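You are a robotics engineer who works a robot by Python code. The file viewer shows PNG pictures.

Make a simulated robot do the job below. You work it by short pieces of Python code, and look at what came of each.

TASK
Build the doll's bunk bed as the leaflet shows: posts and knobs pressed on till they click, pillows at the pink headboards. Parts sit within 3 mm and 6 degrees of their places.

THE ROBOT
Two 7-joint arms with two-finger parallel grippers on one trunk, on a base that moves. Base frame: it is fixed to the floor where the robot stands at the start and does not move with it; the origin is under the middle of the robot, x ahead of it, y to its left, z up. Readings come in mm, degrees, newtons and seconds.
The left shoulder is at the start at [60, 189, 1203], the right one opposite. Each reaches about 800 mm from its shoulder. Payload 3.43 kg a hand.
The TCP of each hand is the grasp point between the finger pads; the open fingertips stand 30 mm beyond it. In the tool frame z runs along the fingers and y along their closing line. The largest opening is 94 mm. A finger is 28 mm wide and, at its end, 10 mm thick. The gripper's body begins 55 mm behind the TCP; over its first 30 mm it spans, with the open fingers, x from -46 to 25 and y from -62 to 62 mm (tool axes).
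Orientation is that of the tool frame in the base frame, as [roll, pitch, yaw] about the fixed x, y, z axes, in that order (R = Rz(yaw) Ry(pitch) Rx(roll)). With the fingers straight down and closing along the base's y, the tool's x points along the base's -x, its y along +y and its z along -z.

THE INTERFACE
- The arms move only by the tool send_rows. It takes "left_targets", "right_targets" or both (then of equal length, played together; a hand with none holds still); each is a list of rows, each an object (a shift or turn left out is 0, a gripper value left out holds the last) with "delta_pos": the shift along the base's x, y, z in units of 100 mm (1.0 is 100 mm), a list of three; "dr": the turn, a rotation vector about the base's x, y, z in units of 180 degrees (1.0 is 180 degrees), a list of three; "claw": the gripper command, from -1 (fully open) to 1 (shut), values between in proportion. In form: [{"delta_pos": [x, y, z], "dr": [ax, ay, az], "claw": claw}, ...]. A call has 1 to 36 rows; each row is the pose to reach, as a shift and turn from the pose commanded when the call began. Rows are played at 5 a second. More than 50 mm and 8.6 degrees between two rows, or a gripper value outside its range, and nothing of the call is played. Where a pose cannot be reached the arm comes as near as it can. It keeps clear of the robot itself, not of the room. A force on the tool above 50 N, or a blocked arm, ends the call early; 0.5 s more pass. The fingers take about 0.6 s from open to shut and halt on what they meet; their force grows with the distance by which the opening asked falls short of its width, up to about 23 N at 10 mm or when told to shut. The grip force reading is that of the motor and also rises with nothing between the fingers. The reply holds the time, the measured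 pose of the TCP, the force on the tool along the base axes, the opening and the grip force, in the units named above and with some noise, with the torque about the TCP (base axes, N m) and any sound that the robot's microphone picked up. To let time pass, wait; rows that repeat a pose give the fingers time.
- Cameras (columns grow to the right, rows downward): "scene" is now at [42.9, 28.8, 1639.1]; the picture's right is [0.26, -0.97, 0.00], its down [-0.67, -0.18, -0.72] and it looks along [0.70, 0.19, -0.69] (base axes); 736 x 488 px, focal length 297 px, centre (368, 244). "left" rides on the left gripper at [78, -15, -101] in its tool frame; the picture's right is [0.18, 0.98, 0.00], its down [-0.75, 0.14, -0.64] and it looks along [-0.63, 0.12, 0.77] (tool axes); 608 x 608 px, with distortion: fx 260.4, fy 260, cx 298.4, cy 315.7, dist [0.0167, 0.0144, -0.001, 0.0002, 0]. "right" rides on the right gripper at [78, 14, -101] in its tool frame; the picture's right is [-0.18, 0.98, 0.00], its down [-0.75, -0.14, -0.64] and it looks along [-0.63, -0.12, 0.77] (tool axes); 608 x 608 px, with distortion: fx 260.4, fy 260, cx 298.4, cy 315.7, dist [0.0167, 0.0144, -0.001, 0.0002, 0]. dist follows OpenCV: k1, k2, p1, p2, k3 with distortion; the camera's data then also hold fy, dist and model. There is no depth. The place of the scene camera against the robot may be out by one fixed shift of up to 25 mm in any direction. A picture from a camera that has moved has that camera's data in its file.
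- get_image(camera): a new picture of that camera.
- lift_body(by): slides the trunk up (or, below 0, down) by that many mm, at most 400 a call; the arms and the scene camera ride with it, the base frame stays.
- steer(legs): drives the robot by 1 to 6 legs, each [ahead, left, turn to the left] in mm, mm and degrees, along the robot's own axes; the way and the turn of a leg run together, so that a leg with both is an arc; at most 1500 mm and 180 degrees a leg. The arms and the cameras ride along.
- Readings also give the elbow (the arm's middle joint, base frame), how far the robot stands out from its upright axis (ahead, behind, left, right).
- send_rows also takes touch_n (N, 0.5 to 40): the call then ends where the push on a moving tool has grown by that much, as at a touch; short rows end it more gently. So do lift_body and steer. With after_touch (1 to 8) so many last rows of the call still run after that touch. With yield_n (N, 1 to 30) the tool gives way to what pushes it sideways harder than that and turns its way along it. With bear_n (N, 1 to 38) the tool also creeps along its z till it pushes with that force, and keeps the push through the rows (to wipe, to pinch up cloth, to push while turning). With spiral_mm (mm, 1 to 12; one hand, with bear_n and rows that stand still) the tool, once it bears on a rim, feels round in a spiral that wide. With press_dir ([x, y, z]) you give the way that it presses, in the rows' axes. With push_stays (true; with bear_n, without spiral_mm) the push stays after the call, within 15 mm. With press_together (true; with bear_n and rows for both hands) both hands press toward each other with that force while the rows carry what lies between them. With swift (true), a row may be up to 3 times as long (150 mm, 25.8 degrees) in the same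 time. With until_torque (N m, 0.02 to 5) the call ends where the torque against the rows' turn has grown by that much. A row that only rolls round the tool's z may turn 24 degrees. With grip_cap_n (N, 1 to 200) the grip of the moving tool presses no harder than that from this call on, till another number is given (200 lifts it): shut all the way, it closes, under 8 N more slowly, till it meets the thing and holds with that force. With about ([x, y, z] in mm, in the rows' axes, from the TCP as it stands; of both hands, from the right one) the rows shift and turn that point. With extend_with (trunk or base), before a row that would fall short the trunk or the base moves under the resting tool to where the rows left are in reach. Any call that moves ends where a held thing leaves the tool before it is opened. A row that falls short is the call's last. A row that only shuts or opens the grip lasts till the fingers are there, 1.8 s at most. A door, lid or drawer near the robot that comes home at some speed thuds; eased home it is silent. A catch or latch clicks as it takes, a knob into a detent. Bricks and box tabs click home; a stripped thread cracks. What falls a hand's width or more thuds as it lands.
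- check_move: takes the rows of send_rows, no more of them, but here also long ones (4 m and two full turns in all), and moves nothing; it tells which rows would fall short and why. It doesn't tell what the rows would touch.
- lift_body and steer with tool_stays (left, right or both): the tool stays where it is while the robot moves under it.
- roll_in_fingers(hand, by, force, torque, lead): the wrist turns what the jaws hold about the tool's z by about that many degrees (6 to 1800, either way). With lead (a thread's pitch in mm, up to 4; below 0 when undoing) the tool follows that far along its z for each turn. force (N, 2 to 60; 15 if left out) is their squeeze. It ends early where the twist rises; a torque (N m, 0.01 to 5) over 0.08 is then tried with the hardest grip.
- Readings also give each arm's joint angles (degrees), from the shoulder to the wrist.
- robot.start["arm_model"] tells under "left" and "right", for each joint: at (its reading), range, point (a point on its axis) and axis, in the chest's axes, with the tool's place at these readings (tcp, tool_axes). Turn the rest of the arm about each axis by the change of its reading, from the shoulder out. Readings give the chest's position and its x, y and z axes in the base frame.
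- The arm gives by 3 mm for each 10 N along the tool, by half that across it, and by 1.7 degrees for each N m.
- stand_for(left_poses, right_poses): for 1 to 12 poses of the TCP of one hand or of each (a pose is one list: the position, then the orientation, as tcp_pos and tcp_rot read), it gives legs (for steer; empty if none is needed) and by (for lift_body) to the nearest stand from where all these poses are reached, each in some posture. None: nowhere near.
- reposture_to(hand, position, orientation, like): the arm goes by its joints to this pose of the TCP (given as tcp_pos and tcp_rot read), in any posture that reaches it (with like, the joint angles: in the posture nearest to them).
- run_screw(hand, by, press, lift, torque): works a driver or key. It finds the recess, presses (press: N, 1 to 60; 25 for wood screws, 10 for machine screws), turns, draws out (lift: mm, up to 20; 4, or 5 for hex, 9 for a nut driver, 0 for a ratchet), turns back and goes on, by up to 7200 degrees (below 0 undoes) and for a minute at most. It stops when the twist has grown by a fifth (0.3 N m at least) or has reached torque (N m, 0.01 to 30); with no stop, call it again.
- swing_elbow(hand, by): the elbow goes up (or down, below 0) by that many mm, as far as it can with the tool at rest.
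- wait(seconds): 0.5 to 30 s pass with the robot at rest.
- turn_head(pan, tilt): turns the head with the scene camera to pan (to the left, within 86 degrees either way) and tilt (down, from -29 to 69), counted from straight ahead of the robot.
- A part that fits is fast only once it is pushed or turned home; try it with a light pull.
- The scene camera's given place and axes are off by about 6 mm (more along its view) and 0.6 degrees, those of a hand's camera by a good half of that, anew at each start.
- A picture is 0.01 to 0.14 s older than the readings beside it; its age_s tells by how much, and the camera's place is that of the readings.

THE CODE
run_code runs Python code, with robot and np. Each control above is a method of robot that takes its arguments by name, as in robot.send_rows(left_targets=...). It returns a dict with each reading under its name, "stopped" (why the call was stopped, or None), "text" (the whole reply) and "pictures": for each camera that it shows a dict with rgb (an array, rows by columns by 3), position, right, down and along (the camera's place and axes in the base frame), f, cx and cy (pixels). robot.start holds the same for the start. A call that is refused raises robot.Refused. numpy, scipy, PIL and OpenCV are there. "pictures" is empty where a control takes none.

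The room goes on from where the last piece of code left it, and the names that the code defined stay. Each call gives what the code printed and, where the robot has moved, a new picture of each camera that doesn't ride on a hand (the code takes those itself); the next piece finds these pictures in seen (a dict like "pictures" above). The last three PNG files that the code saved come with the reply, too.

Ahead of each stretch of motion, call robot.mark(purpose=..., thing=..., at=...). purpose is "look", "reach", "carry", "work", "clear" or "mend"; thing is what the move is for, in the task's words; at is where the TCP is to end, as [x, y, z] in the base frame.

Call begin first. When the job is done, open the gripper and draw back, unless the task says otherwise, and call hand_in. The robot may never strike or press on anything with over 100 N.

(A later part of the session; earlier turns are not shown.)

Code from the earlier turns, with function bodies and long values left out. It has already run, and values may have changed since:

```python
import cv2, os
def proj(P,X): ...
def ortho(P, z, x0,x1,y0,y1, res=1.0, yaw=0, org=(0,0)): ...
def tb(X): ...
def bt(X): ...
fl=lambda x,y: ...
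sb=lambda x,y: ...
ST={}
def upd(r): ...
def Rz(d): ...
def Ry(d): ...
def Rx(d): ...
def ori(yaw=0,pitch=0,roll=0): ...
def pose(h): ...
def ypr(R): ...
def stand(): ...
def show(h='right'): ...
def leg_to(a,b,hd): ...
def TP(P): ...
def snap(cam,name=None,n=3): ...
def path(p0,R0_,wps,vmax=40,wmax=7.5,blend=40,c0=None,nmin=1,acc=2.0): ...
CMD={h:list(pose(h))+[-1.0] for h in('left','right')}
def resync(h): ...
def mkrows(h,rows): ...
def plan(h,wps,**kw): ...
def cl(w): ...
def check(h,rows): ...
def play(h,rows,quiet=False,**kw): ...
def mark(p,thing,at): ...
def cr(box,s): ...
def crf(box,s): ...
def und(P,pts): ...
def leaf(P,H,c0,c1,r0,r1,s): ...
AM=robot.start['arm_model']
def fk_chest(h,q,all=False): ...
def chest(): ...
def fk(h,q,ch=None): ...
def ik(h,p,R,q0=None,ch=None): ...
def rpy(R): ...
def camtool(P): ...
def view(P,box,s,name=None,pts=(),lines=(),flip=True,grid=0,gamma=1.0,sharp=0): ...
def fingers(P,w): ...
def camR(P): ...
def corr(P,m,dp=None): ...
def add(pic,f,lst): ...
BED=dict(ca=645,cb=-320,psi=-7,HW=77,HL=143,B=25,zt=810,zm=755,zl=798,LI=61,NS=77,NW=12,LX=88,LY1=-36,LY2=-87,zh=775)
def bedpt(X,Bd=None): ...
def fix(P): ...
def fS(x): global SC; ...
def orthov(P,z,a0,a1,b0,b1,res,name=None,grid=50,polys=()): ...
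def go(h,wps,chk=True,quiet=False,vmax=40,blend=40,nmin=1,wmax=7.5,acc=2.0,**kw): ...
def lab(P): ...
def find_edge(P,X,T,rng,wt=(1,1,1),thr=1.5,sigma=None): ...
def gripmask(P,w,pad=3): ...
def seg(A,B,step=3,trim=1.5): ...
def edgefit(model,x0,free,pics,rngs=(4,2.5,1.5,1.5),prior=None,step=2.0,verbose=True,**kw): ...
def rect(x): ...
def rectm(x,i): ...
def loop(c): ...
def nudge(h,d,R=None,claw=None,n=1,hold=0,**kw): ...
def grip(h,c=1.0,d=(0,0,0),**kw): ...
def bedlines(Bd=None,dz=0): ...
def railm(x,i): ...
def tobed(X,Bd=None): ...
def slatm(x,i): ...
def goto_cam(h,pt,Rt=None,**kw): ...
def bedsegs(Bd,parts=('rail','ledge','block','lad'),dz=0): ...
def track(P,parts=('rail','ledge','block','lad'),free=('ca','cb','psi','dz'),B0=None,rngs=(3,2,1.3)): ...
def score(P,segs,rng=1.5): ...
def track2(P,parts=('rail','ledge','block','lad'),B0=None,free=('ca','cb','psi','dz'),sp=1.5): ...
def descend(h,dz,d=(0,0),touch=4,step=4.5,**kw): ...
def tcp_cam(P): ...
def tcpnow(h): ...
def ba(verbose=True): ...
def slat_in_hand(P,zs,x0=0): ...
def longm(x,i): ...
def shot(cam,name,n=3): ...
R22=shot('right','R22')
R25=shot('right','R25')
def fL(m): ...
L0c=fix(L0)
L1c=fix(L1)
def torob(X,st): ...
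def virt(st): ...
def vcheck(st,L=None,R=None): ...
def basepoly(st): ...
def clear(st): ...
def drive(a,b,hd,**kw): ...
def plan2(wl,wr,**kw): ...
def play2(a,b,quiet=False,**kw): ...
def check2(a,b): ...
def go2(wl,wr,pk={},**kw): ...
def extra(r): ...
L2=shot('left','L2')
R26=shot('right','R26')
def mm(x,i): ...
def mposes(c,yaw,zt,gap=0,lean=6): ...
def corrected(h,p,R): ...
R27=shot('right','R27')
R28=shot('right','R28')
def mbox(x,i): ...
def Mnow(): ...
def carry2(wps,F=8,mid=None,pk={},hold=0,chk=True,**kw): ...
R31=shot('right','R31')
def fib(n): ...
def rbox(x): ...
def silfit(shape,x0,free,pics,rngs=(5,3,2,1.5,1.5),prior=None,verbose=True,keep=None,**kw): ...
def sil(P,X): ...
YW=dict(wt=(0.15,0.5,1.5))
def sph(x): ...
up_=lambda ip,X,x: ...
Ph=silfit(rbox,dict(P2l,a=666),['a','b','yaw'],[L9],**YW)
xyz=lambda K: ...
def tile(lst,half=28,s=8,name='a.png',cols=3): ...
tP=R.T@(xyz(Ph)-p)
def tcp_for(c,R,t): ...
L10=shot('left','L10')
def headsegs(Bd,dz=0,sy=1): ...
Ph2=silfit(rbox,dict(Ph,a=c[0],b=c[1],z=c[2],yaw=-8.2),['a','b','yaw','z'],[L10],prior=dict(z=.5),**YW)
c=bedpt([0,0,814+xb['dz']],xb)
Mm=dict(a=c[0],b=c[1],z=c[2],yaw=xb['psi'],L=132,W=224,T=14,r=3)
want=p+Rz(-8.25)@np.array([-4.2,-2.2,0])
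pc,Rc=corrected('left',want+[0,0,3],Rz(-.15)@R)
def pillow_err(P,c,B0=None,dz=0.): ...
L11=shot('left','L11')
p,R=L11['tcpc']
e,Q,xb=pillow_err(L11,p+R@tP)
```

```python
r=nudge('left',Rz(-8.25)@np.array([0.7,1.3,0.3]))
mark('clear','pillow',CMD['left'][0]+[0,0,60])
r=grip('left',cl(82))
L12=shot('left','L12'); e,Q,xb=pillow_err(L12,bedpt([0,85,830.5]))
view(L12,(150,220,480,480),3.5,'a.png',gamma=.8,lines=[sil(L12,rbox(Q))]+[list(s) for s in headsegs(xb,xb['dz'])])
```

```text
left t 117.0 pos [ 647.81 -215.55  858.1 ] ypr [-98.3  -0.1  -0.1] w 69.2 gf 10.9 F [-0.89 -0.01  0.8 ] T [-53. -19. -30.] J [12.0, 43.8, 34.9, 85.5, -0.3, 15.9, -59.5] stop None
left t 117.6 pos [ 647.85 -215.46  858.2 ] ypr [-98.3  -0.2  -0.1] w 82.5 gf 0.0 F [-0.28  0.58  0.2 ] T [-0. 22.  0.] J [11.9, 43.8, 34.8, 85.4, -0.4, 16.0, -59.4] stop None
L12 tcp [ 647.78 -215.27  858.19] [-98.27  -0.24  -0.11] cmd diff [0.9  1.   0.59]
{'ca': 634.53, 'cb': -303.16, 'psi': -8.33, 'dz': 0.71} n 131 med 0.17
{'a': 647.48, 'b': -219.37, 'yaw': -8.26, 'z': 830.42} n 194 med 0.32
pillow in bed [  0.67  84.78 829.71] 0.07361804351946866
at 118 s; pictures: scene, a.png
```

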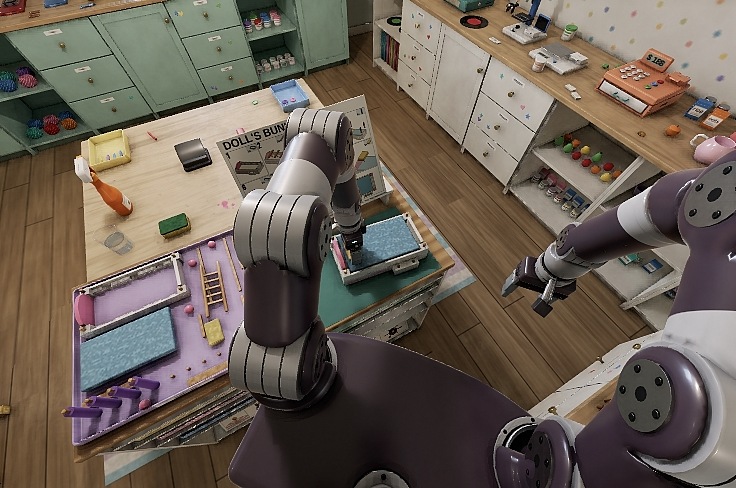

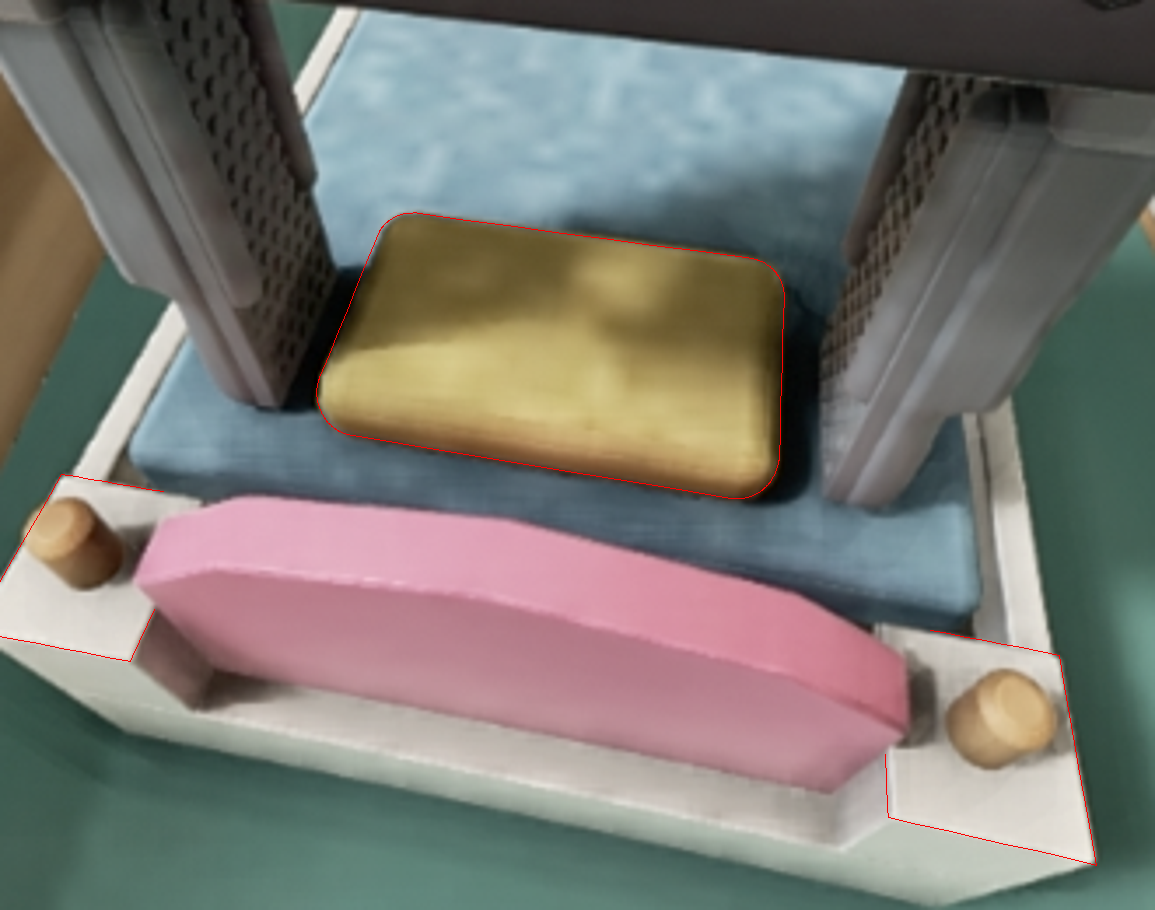

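```python
ANG=np.linspace(0,2*np.pi,72,endpoint=False); CIR=np.stack([np.cos(ANG),np.sin(ANG),0*ANG],1)
def tiltR(x): return Rx(x.get('ta',0))@Ry(x.get('tb',0))
def cyl(x):  # a,b,z: middle of the foot
    return np.vstack([CIR*x['r'],CIR*x['r']+[0,0,x['H']]])@tiltR(x).T+xyz(x)
def peg(x):
    return np.vstack([CIR*x['r'],CIR*x['r']+[0,0,x['H']-x['c']],CIR*(x['r']-x['c'])+[0,0,x['H']]])+xyz(x)
WD=dict(wt=(0.4,1,1.5)); PU=dict(wt=(0.5,1.2,1.2))
PG={}
for sx in(1,-1):
    c=bedpt([sx*63,128,819.5]); x=silfit(peg,dict(a=c[0],b=c[1],z=c[2],r=4.5,H=13,c=1),['a','b','r','H'],[L10,L11,L12,R22,R25,R31],rngs=(3,2,1.5),**WD); PG[sx]=x; print(tobed(xyz(x)))
POST=[]
for b,a in[(398,567.8),(443,568.6),(488,569.5),(532.5,570)]:
    x=silfit(cyl,dict(a=a,b=b,z=765,r=10,H=84),['a','b','z','r','H'],[R26,R27,R28,L2,L0c,L1c],rngs=(4,3,2,1.5),**PU); POST.append(x)
tile([(P,xyz(PG[s]),[sil(P,peg(PG[s]))]) for P in(L12,L10,R22) for s in(1,-1) if not(P is R22 and s==1)])
view(R26,(80,360,400,530),4.4,'b.png',gamma=.8,lines=[sil(R26,cyl(x)) for x in POST])
```

```text
{'a': 715.14, 'b': -185.83, 'r': 4.29, 'H': 13.59} n 162 med 0.4
[ 63.76 127.42 819.5 ]
{'a': 589.62, 'b': -167.67, 'r': 4.35, 'H': 12.95} n 274 med 0.31
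[-63.07 127.59 819.5 ]
{'a': 566.87, 'b': 397.9, 'z': 764.98, 'r': 10.26, 'H': 84.76} n 657 med 0.39
{'a': 567.93, 'b': 442.88, 'z': 764.02, 'r': 10.6, 'H': 86.02} n 518 med 0.42
{'a': 570.64, 'b': 488.41, 'z': 764.02, 'r': 10.4, 'H': 84.99} n 640 med 0.35
{'a': 570.99, 'b': 533.07, 'z': 765.46, 'r': 10.19, 'H': 84.47} n 497 med 0.37
at 118 s; pictures: a.png, b.png
```

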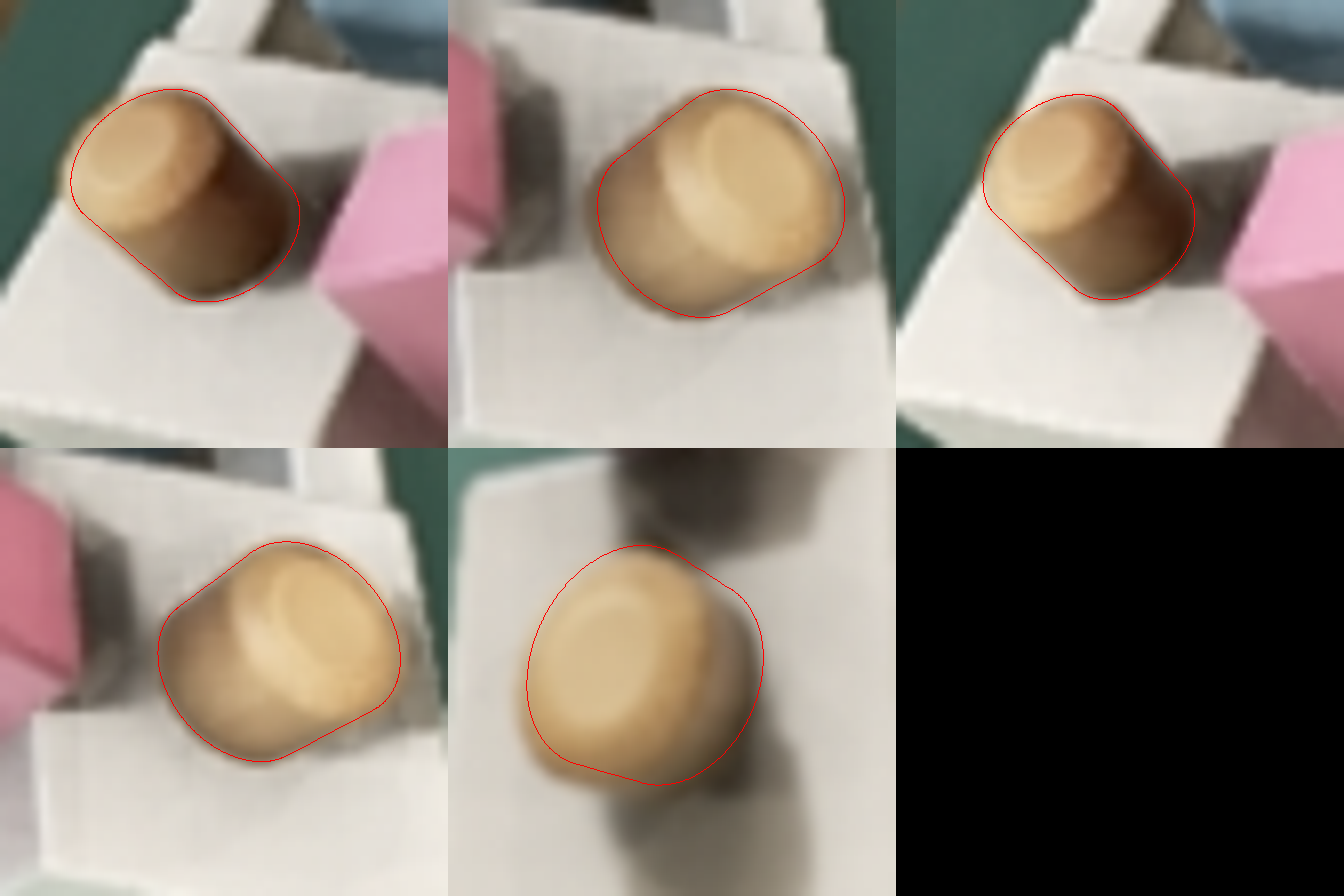

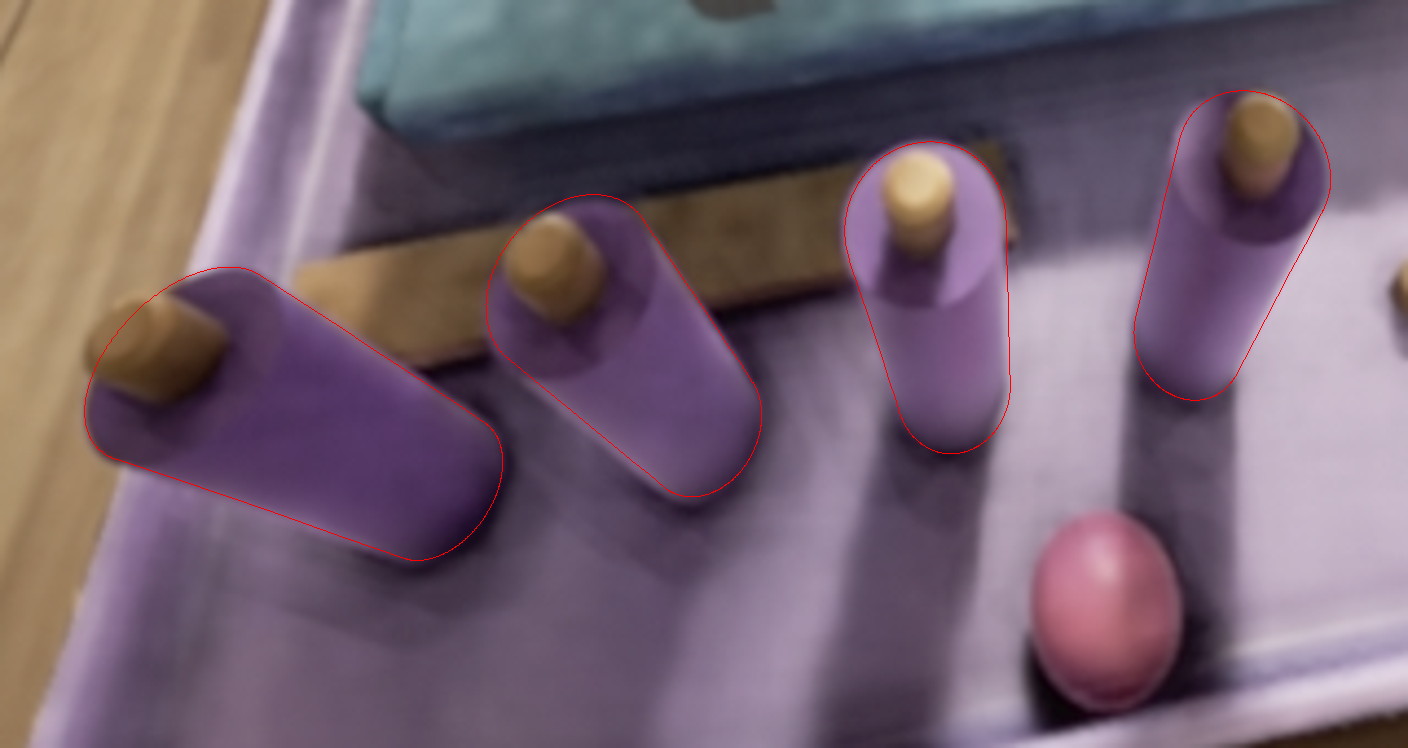

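```python
def shoulder(h='left'):
    c,Rc=chest(); return c+Rc@np.array(AM[h]['point'][1])
def polar(p,h='left'):
    d=np.array(p)[:2]-shoulder(h)[:2]; return np.linalg.norm(d),np.degrees(np.arctan2(d[1],d[0]))
def arc(p0,y0,p1,y1,z,n=4,rmin=345,pitch=(0,0),h='left'):
    """waypoints between two places, round the shoulder, at height z"""
    r0,t0=polar(p0,h); r1,t1=polar(p1,h); out=[]; s=shoulder(h)
    for k in range(1,n):
        u=k/n; t=np.radians(t0+u*(t1-t0)); ps=np.array(p0)[:2]*(1-u)+np.array(p1)[:2]*u
        d=ps-s[:2]; r=np.linalg.norm(d); ps=s[:2]+d/r*max(r,rmin)
        bearing=np.degrees(np.arctan2(d[1],d[0])); w=(bearing-t0)/(t1-t0)
        out.append((np.array([ps[0],ps[1],z]),ori(y0+w*(y1-y0),pitch[0]+w*(pitch[1]-pitch[0]))))
    return out
def jtrace(h,rows):
    q=np.array(ST[h+'_joint angles']); Q=[]
    for p,R,c in rows: q,e=ik(h,p,R,q); Q.append(np.r_[q,e])
    Q=np.array(Q); print('J6',Q[:,5].min().round(),Q[:,5].max().round(),'J5',np.abs(Q[:,4]).max().round(),'J7',Q[:,6].min().round(),Q[:,6].max().round(),'J1',Q[:,0].min().round(),Q[:,0].max().round(),'err',Q[:,7].max().round(1),'n',len(rows)); return Q
resync('left'); p=CMD['left'][0]; g=np.array([570,488.3,835.]); yg=65
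wps=[(p+[0,0,70],None)]+arc(p,-98,g,yg,930)+[(g+[0,0,72],ori(yg),cl(40))]
rows=plan('left',wps,vmax=45,wmax=8.2,blend=35); jtrace('left',rows)
mark('reach','post',g)
r=go('left',wps,vmax=45,wmax=8.2,blend=35)
L13=shot('left','L13')
view(L13,(100,220,520,560),3,'a.png',gamma=.8,lines=[sil(L13,cyl(x)) for x in POST])
```

```text
J6 15.0 45.0 J5 0.0 J7 -60.0 0.0 J1 12.0 115.0 err 0.0 n 24
left t 122.9 pos [566.73 488.79 906.4 ] ypr [65.2 -0.2 -0. ] w 50.3 gf 0.0 F [-1.02 -0.28  0.  ] T [ 35.  27. -10.] J [115.3, 61.0, 16.7, 57.6, 0.0, 44.8, 0.3] stop None
L13 tcp [567.37 488.62 906.45] [65.14 -0.11  0.01] cmd diff [-2.63  0.32 -0.55]
at 123 s; pictures: scene, a.png
```

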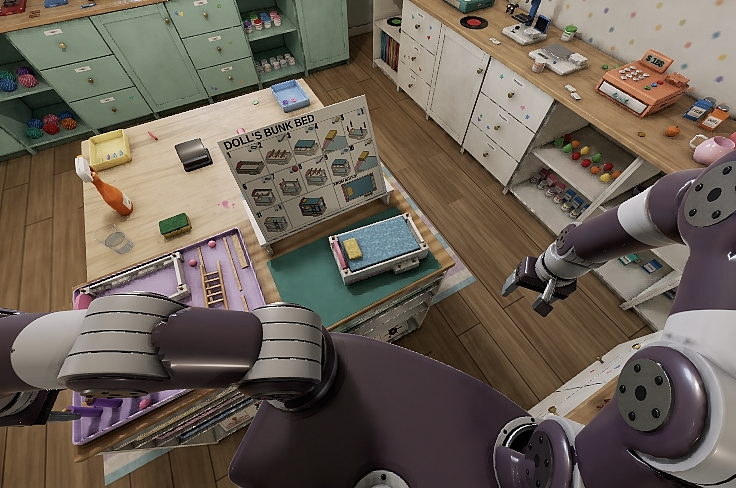

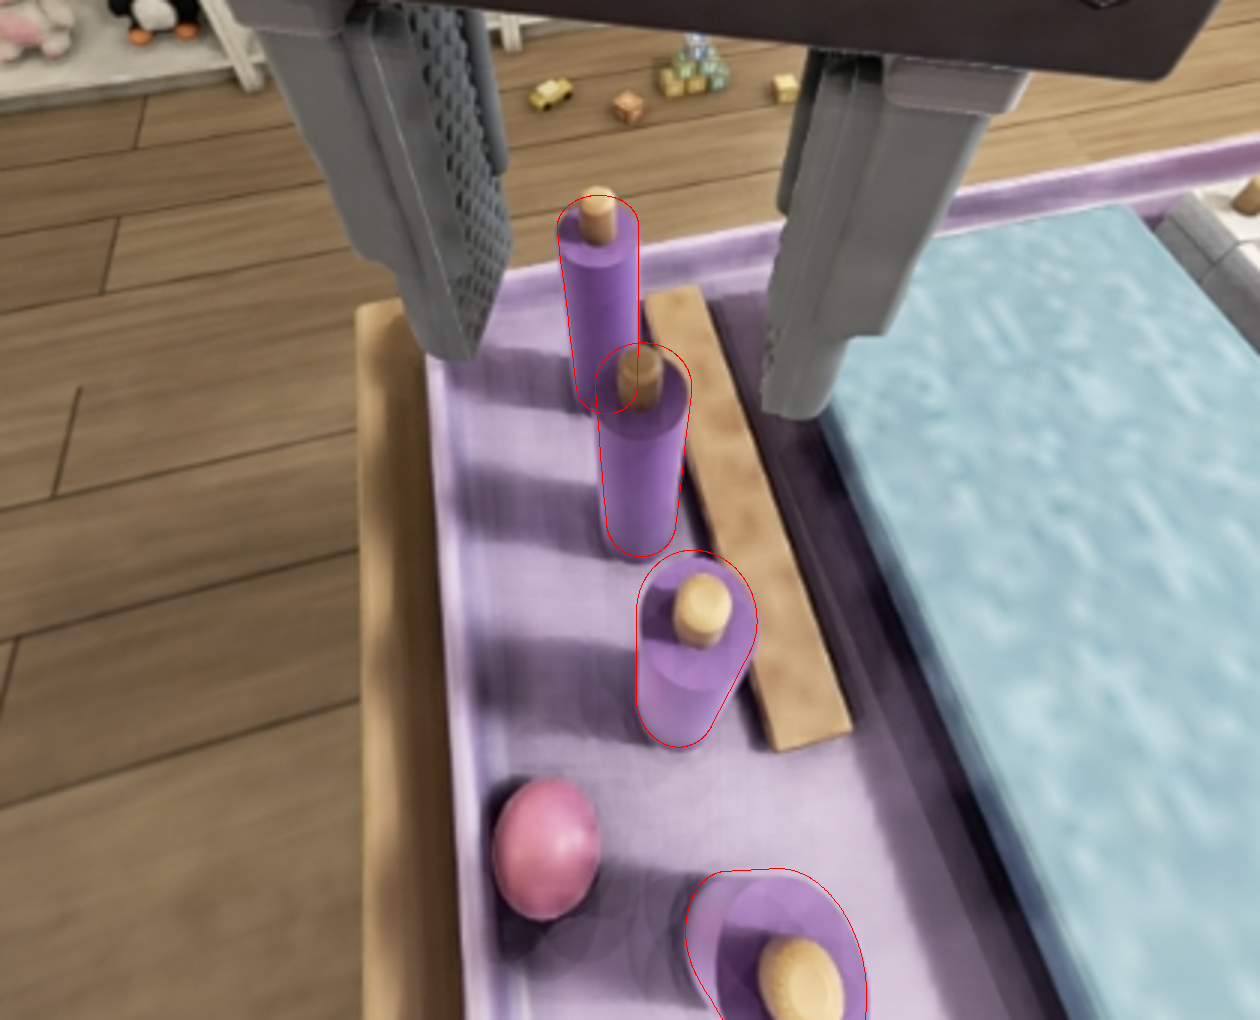

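```python
PR,PH=10.3,85.
x=silfit(cyl,dict(a=570.6,b=488.4,z=765,r=PR,H=PH),['a','b'],[L13],rngs=(3,2,1.5),**PU)
g=np.array([x['a'],x['b'],835.])
pc,Rc=corrected('left',g,ori(yg))
r=go('left',[(pc,Rc,cl(34))],vmax=25); e=tcpnow('left')[0]-g; print(e)
r=grip('left',1.0,-e*[1,1,0] if np.abs(e[:2]).max()>0.8 else (0,0,0),grip_cap_n=200)
L14=shot('left','L14')
view(L14,(200,220,440,460),5,'a.png',gamma=.8,lines=[sil(L14,cyl(x))])
```

```text
{'a': 569.06, 'b': 486.17} n 112 med 0.25
left t 124.6 pos [569.89 486.82 836.3 ] ypr [65.1  0.2  0. ] w 34.9 gf 0.1 F [ 0.64 -0.75 -0.7 ] T [  0. -22. -20.] J [115.0, 72.2, 16.2, 50.4, 0.0, 41.0, 0.5] stop None
[0.59 0.2  0.67]
left t 125.8 pos [569.32 486.1  834.5 ] ypr [65.1  0.2  0.1] w 19.5 gf 23.1 F [-0.6   1.06  0.5 ] T [22. 45. 10.] J [114.9, 71.8, 16.5, 50.9, -0.1, 40.6, 0.8] stop None
L14 tcp [569.97 485.83 834.06] [65.1   0.16  0.05] cmd diff [-1.43  0.04 -1.55]
at 126 s; pictures: scene, a.png
```

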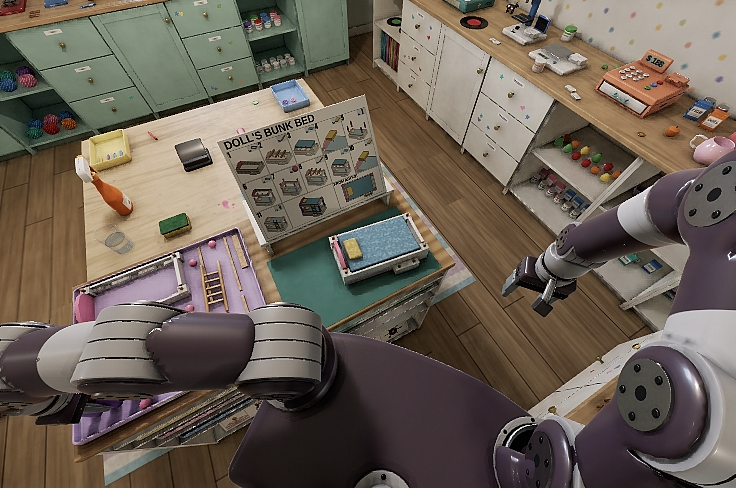

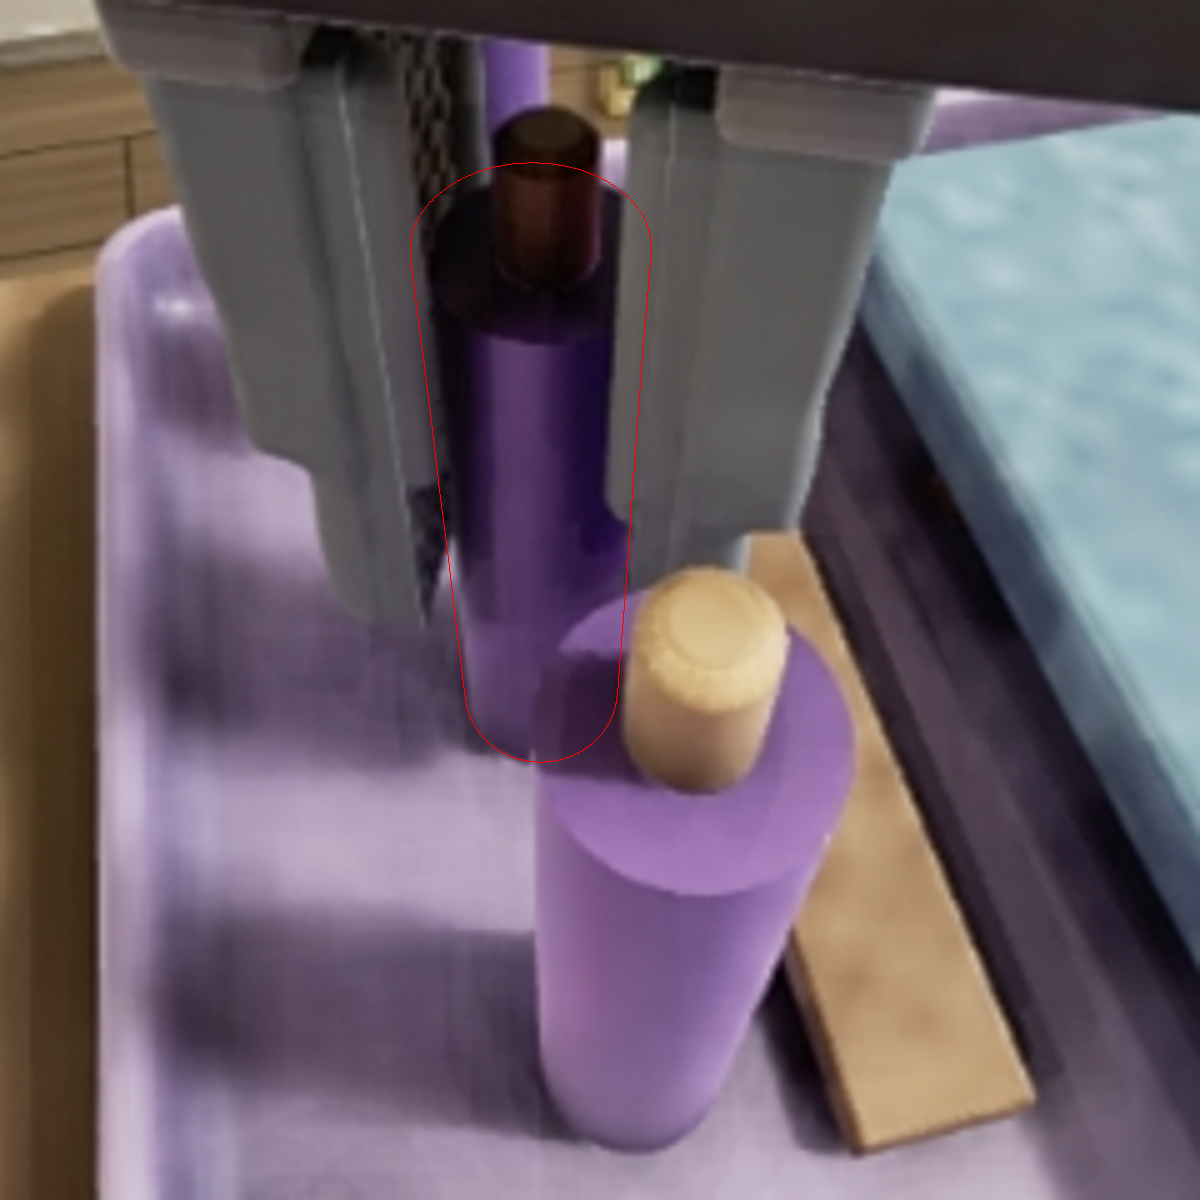

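```python
resync('left'); p=CMD['left'][0]; ZB=69.0
pegNR=bedpt([-63,-128,819.5]); yp=-65; tg=pegNR+[0,0,ZB+13+12]
wps=[(p+[0,0,118],None)]+arc(p,yg,tg,yp,955)+[(tg+[0,0,38],ori(yp)),(tg,None)]
rows=plan('left',wps,vmax=45,wmax=8.2,blend=25); jtrace('left',rows)
mark('carry','post',pegNR+[0,0,ZB])
r=go('left',wps,vmax=45,wmax=8.2,blend=25)
L15=shot('left','L15')
view(L15,(120,220,520,560),3.5,'a.png',gamma=.8,lines=bedlines())
```

```text
J6 16.0 46.0 J5 0.0 J7 -1.0 2.0 J1 -15.0 115.0 err 0.0 n 26
left t 132.1 pos [ 554.33 -419.71  912.6 ] ypr [-65.1  -0.1   0. ] w 19.5 gf 23.3 F [ 0.22  0.   -0.7 ] T [-18.   9.  20.] J [-14.6, 52.7, 22.4, 66.0, -0.2, 38.8, 0.1] stop None
L15 tcp [ 554.54 -419.36  912.66] [-65.14  -0.1    0.11] cmd diff [ 1.1   1.33 -0.84]
at 132 s; pictures: scene, a.png
```

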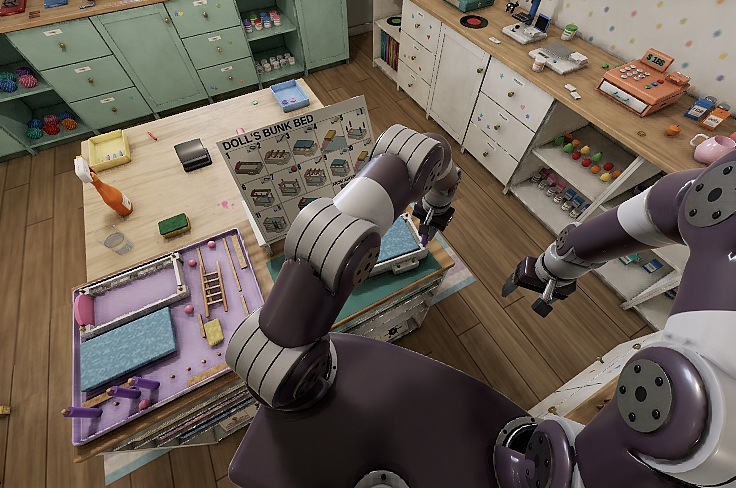

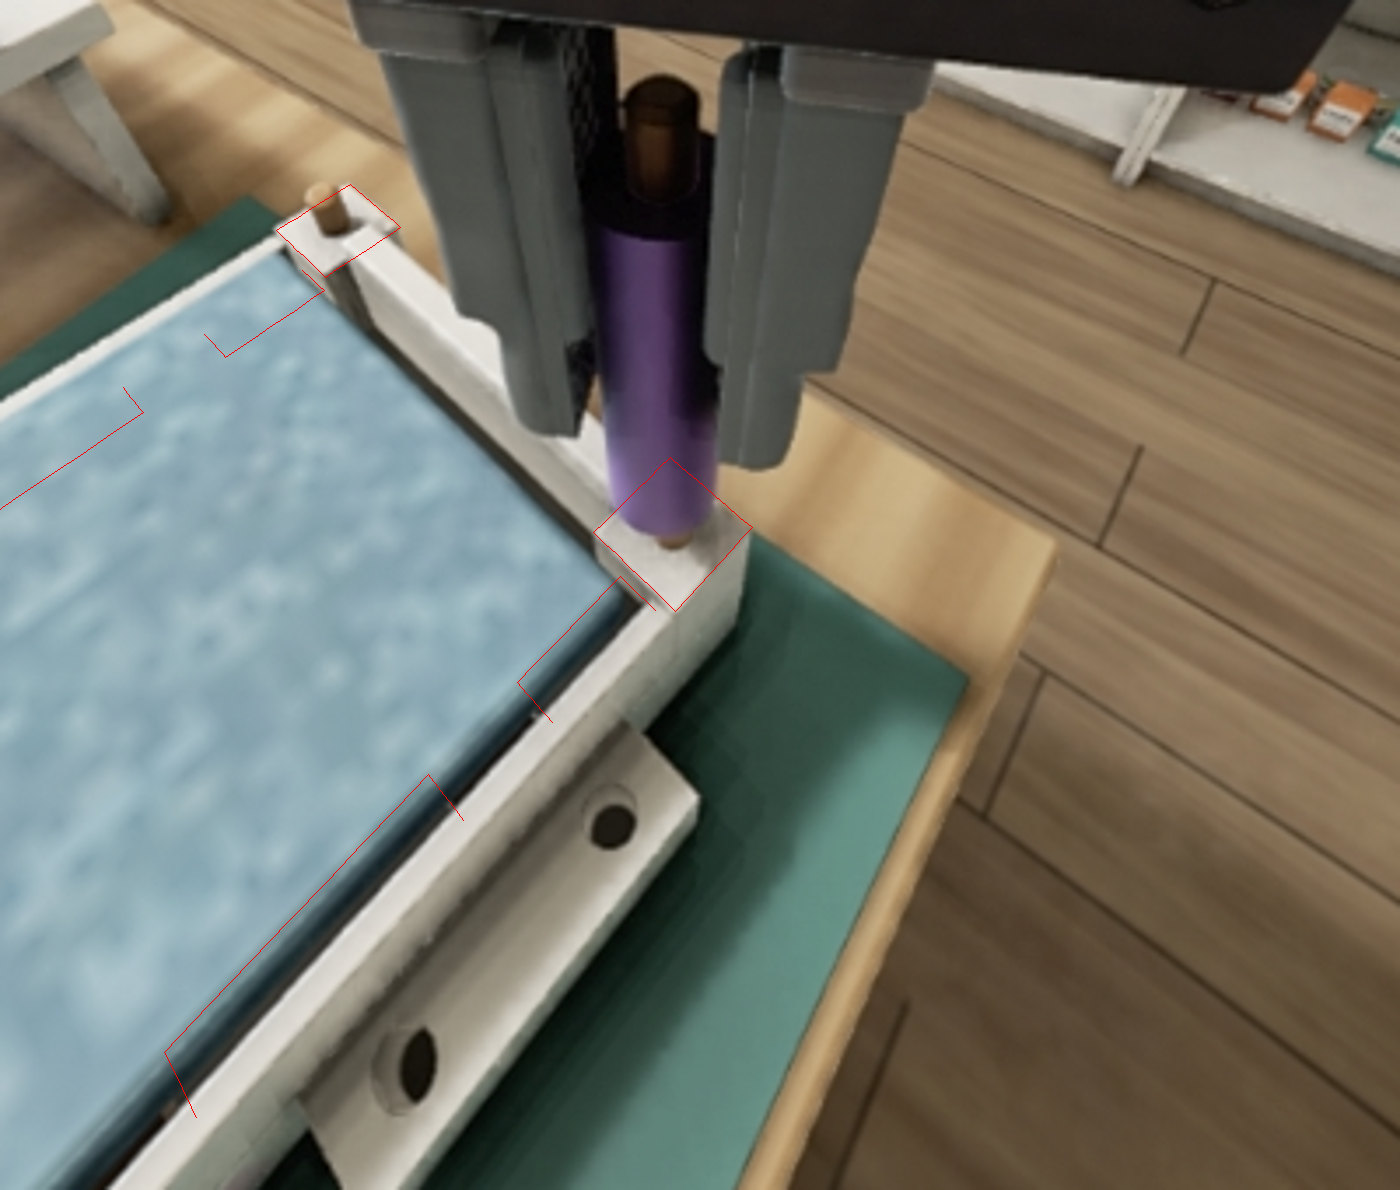

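```python
PR,PH=10.0,84.
def postsegs(x,P):
    Rr=Rz(x['az'])@Rx(x['ta'])@Ry(x['tb']); c=xyz(x); cam=Rr.T@(P['position']-c); a0=np.arctan2(cam[1],cam[0]); da=np.arccos(x['r']/np.hypot(*cam[:2]))
    pt=lambda a,h,r=x['r']:c+Rr@np.array([r*np.cos(a),r*np.sin(a),h])
    A=a0+np.linspace(-da,da,13); S=[(pt(A[k],0),pt(A[k+1],0)) for k in range(12)]
    S+=[(pt(A[0],0),pt(A[0],28)),(pt(A[-1],0),pt(A[-1],28))]
    A=a0+np.linspace(-.8,.8,7); S+=[(pt(A[k],x['H']),pt(A[k+1],x['H'])) for k in range(6)]
    return S
def post_in_hand(P,t0,tilt=0):
    p,R=P['tcpc']; c=p+R@np.array(t0); Q=dict(P); Q['mask']=None
    x=edgefit(lambda x,i:postsegs(x,P),dict(a=c[0],b=c[1],z=c[2],r=PR,H=PH,ta=0.,tb=0.,az=ypr(R)[0]),['a','b','z','tb','r'],[Q],rngs=(4,2.5,1.5,1.2),step=.8,prior=dict(z=.3,r=.2,tb=1.5),**PU)
    print('post in tool',R.T@(xyz(x)-p)); return x
def cornersegs(Bd,sx,sy,dz=0,zt=None,lad=True):
    zt=Bd['zt']+dz; zr=Bd['zr']+dz; S=[]
    for a,b in[(sx,sy),(-sx,sy)]:
        c=[(a*x,b*y,zt) for x,y in[(51,116),(75,116),(75,140),(51,140)]]
        S+=[(c[0],c[1]),(c[1],c[2]),(c[2],c[3])]
        S+=[((a*75,b*114,zr),(a*75,b*60,zr)),((a*69,b*114,zr),(a*69,b*60,zr)),((a*75,b*60,zr),(a*75,0,zr))]
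    out=[(bedpt(a,Bd),bedpt(b,Bd)) for a,b in S]
    if lad: out+=bedsegs(Bd,('lad',),dz)
    return out
def addmask(P,X,pad=2):
    Q=dict(P); m=np.zeros((608,608),np.uint8); cv2.fillConvexPoly(m,cv2.convexHull(proj(P,X).round().astype(np.int32)),1)
    Q['mask']=P['mask']|(cv2.dilate(m,np.ones((2*pad+1,)*2,np.uint8))>0); return Q
def corner_fit(P,sx,sy,held=None,B0=None,lad=True,free=('ca','cb','dz','psi')):
    Q=addmask(P,held) if held is not None else P; best=None; B0=B0 or BED
    for da,db in[(0,0),(1,1),(-1,1),(1,-1),(-1,-1)]:
        b=dict({'dz':0.3,**B0}); b['ca']+=da; b['cb']+=db
        x=edgefit(lambda x,i:cornersegs(x,sx,sy,x['dz'],lad=lad),b,list(free),[Q],rngs=(2.5,1.5,1.2),step=1.2,prior=dict(dz=.5,psi=.2),verbose=False)
        sc=score(Q,cornersegs(x,sx,sy,x['dz'],lad=lad))
        if best is None or sc>best[0]: best=(sc,x)
    x=best[1]; print('bed',round(best[0]),{k:round(x[k],2) for k in free}); return x
xp=post_in_hand(L15,[0,0,ZB]); xb=corner_fit(L15,-1,-1,cyl(xp))
pg=bedpt([-63,-128,819+xb['dz']],xb); print('foot - peg',xyz(xp)-pg)
view(L15,(250,230,380,420),7,'a.png',gamma=.7,lines=[list(s) for s in postsegs(xp,L15)+cornersegs(xb,-1,-1,xb['dz'])]+[sil(L15,peg(dict(a=pg[0],b=pg[1],z=pg[2],r=4.5,H=13,c=1.3)))])
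```

```text
{'a': 554.09, 'b': -418.21, 'z': 843.64, 'tb': 0.55, 'r': 10.01} n 81 med 0.09
post in tool [ 1.12 -0.05 69.02]
bed 192 {'ca': 634.17, 'cb': -302.28, 'dz': 1.68, 'psi': -8.34}
foot - peg [ 0.81  1.59 22.95]
at 132 s; pictures: a.png
```

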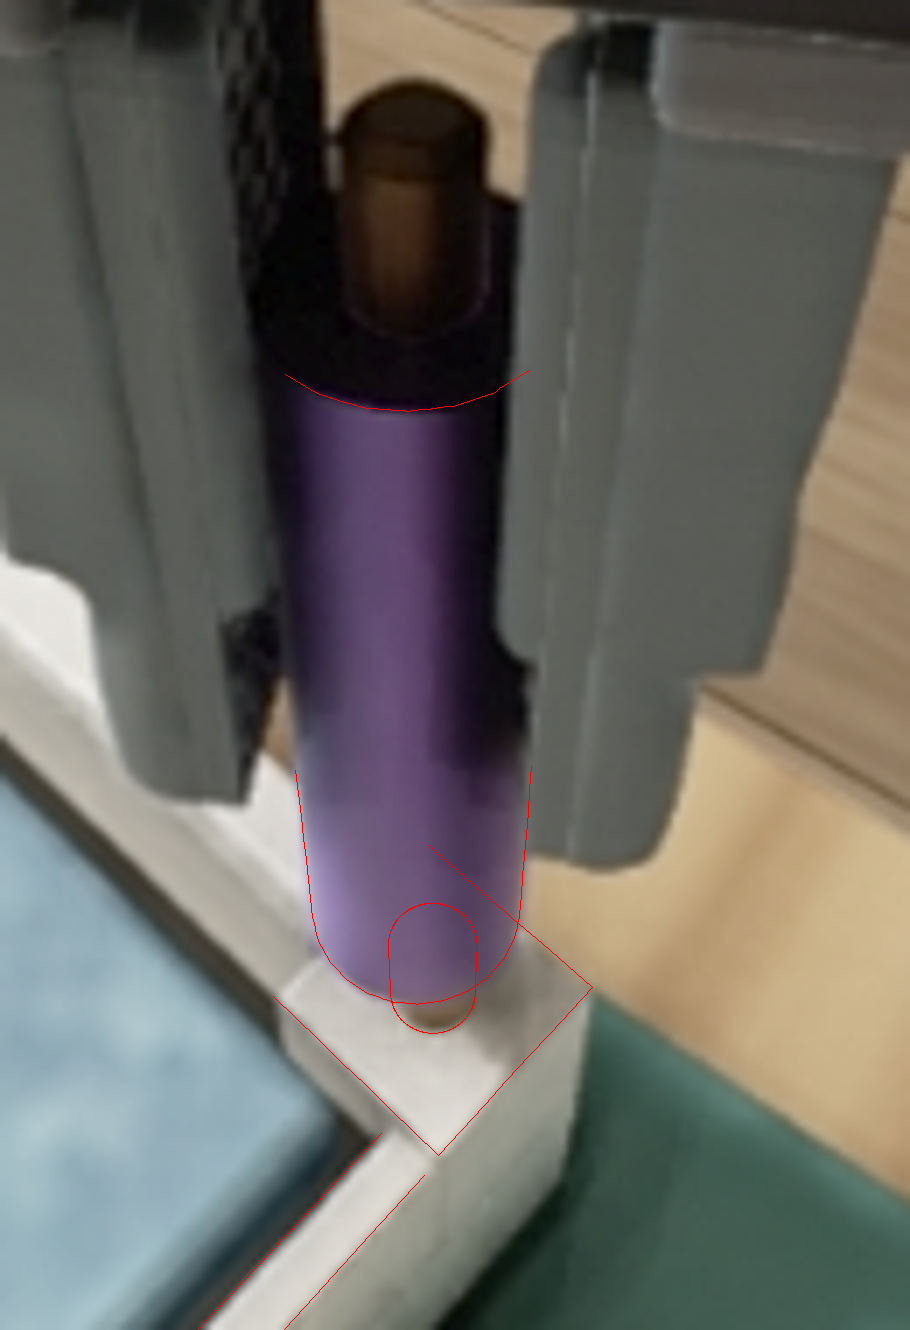

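```python
p,R=L15['tcpc']; home=p-(xyz(xp)-pg); print('home',home)
pc,Rc=corrected('left',home+[0,0,15.5],R)
r=go('left',[(pc,Rc)],vmax=5,acc=1); e=tcpnow('left')[0]-home; print(e)
mark('work','post',home)
r=descend('left',e[2]+1,-e[:2]*0.8,touch=6,step=2.5); e=tcpnow('left')[0]-home; print(e)
```

```text
home [ 553.73 -420.95  889.71]
left t 132.9 pos [ 553.42 -421.6   905.9 ] ypr [-65.1  -0.1   0. ] w 19.5 gf 23.0 F [0.35 0.5  0.1 ] T [18. -9. 20.] J [-14.7, 53.9, 22.4, 65.1, -0.2, 38.5, 0.1] stop None
[ 0.11 -0.37 15.36]
left t 135.1 pos [ 552.96 -420.94  891.  ] ypr [-65.1  -0.1  -0.1] w 19.5 gf 23.6 F [-1.61  3.11  0.2 ] T [-19.  76.  40.] J [-14.8, 55.8, 22.6, 64.1, -0.1, 37.5, 0.1] stop stopped in row 7 (left hand): the force on the tool changed by as much as was asked; the commanded pose now lies on the row's line, as far along as the tool got
  >> heard: snap | stopped in row 7 (left hand): the force on the tool changed by as much as was asked; the commanded pose now lies on the row's line, as far along as the tool got
[-0.71  0.15  1.25]
at 135 s; pictures: scene
```

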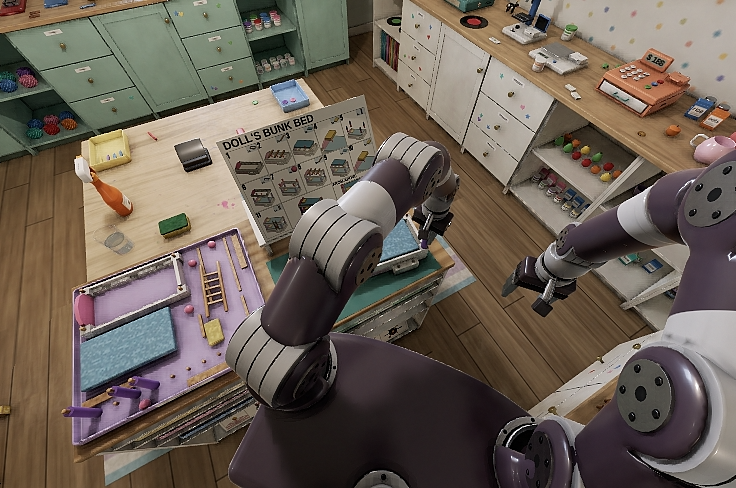

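```python
z0=pose('left')[0][2]
r=nudge('left',(-0.2,0.4,-5),n=2,hold=1); print('sank',z0-pose('left')[0][2])
r=nudge('left',(0,0,6.0),n=2,hold=1); print('rose',pose('left')[0][2]-z0)
L16=shot('left','L16')
view(L16,(250,230,380,420),6,'a.png',gamma=.7,lines=[list(s) for s in cornersegs(xb,-1,-1,xb['dz'])])
```

```text
left t 135.8 pos [ 552.87 -420.89  891.  ] ypr [-65.1  -0.    0. ] w 19.5 gf 22.7 F [-1.09  1.41 10.3 ] T [ 83. 126.  20.] J [-14.8, 56.0, 22.5, 63.9, -0.1, 37.5, 0.2] stop None
sank 0.0
left t 136.5 pos [ 552.96 -420.94  891.1 ] ypr [-65.1  -0.   -0.1] w 19.5 gf 23.0 F [-0.35 -0.5  -1.5 ] T [-81.  17.  60.] J [-14.8, 55.4, 22.8, 64.5, -0.1, 37.2, 0.2] stop None
rose 0.10000000000002274
L16 tcp [ 553.   -420.77  891.03] [-65.1   -0.01  -0.05] cmd diff [ 0.24 -0.23 -0.97]
at 137 s; pictures: scene, a.png
```

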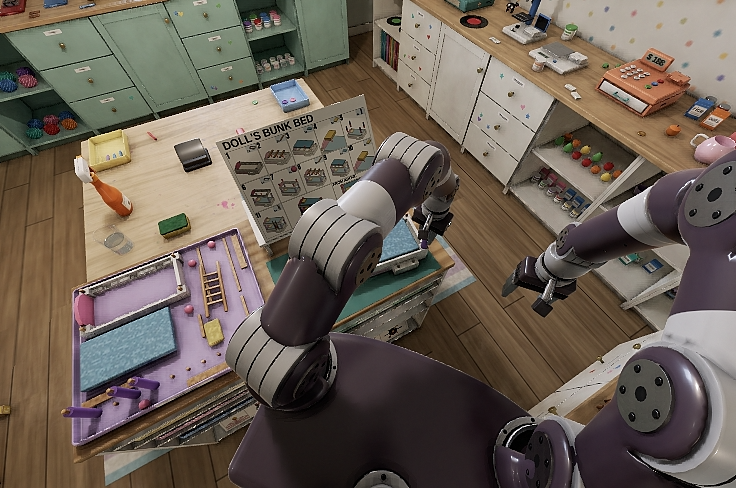

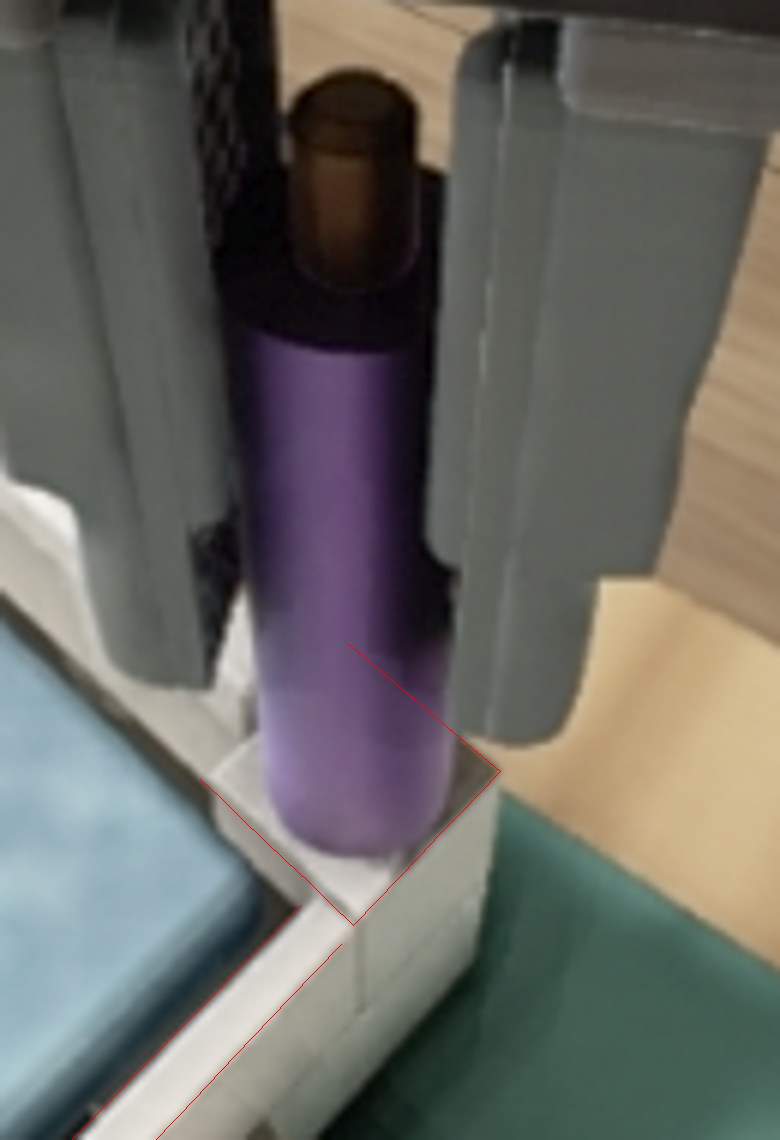

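```python
r=nudge('left',(0,0,-11),n=3,hold=1); print('sank',z0-pose('left')[0][2])
r=nudge('left',(0,0,12),n=3,hold=1); print('rose',pose('left')[0][2]-z0)
```

```text
left t 137.5 pos [ 553.4  -420.93  890.3 ] ypr [-65.    0.3   0.1] w 20.1 gf 23.8 F [ 0.31  3.18 16.9 ] T [ 9. 18. 50.] J [-14.8, 56.3, 22.5, 63.6, -0.1, 37.2, 0.3] stop None
sank 0.7000000000000455
left t 138.4 pos [ 553.99 -420.88  892.3 ] ypr [-65.1   0.2  -0.3] w 19.9 gf 23.1 F [ 0.87  1.58 -6.8 ] T [-266.  117.   10.] J [-14.6, 55.1, 23.0, 64.7, 0.4, 36.9, -0.4] stop None
rose 1.2999999999999545
at 138 s; pictures: scene
```

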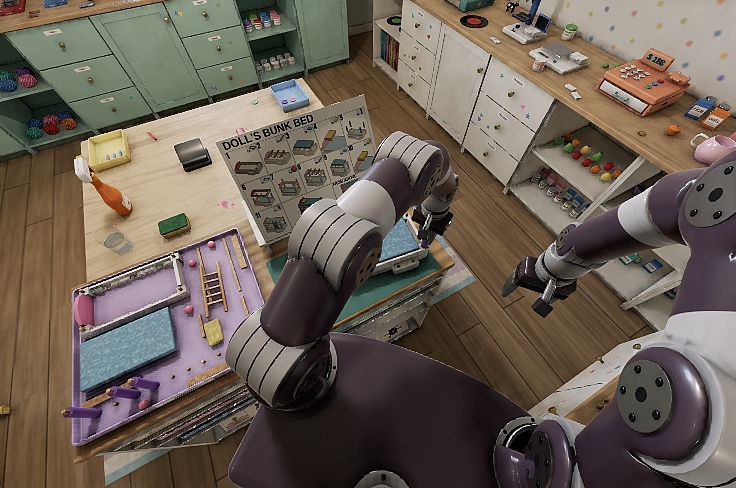

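```python
mark('clear','post',CMD['left'][0]+[0,0,60])
r=grip('left',cl(38),(0,0,-2),quiet=True)
resync('left'); p=CMD['left'][0]; g=np.array([570.3,531.5,835.]); yg=66.6; PT=10
wps=[(p+[0,0,62],None)]+arc(p,-65,g,yg,945,rmin=390,pitch=(0,PT))+[(g+[0,0,72],ori(yg,PT),cl(36))]
rows=plan('left',wps,vmax=45,wmax=8.2,blend=25); jtrace('left',rows)
mark('reach','post',g)
r=go('left',wps,vmax=45,wmax=8.2,blend=25)
L17=shot('left','L17')
x=silfit(cyl,dict(a=570.3,b=532,z=765,r=PR,H=PH),['a','b'],[L17],rngs=(3,2,1.5),**PU)
view(L17,(200,220,440,460),4,'a.png',gamma=.8,lines=[sil(L17,cyl(x))])
```

```text
J6 11.0 42.0 J5 2.0 J7 -2.0 2.0 J1 -15.0 117.0 err 0.0 n 26
left t 145.5 pos [568.84 532.6  906.8 ] ypr [66.5 10.  -0.1] w 36.1 gf 0.0 F [-0.17 -0.36  1.1 ] T [ 9. -4.  0.] J [117.1, 61.5, 18.3, 54.3, 0.3, 35.8, -0.4] stop None
L17 tcp [569.01 532.4  906.76] [66.48  9.96 -0.09] cmd diff [-1.29  0.9  -0.24]
{'a': 570.31, 'b': 531.45} n 124 med 0.5
at 146 s; pictures: scene, a.png
```

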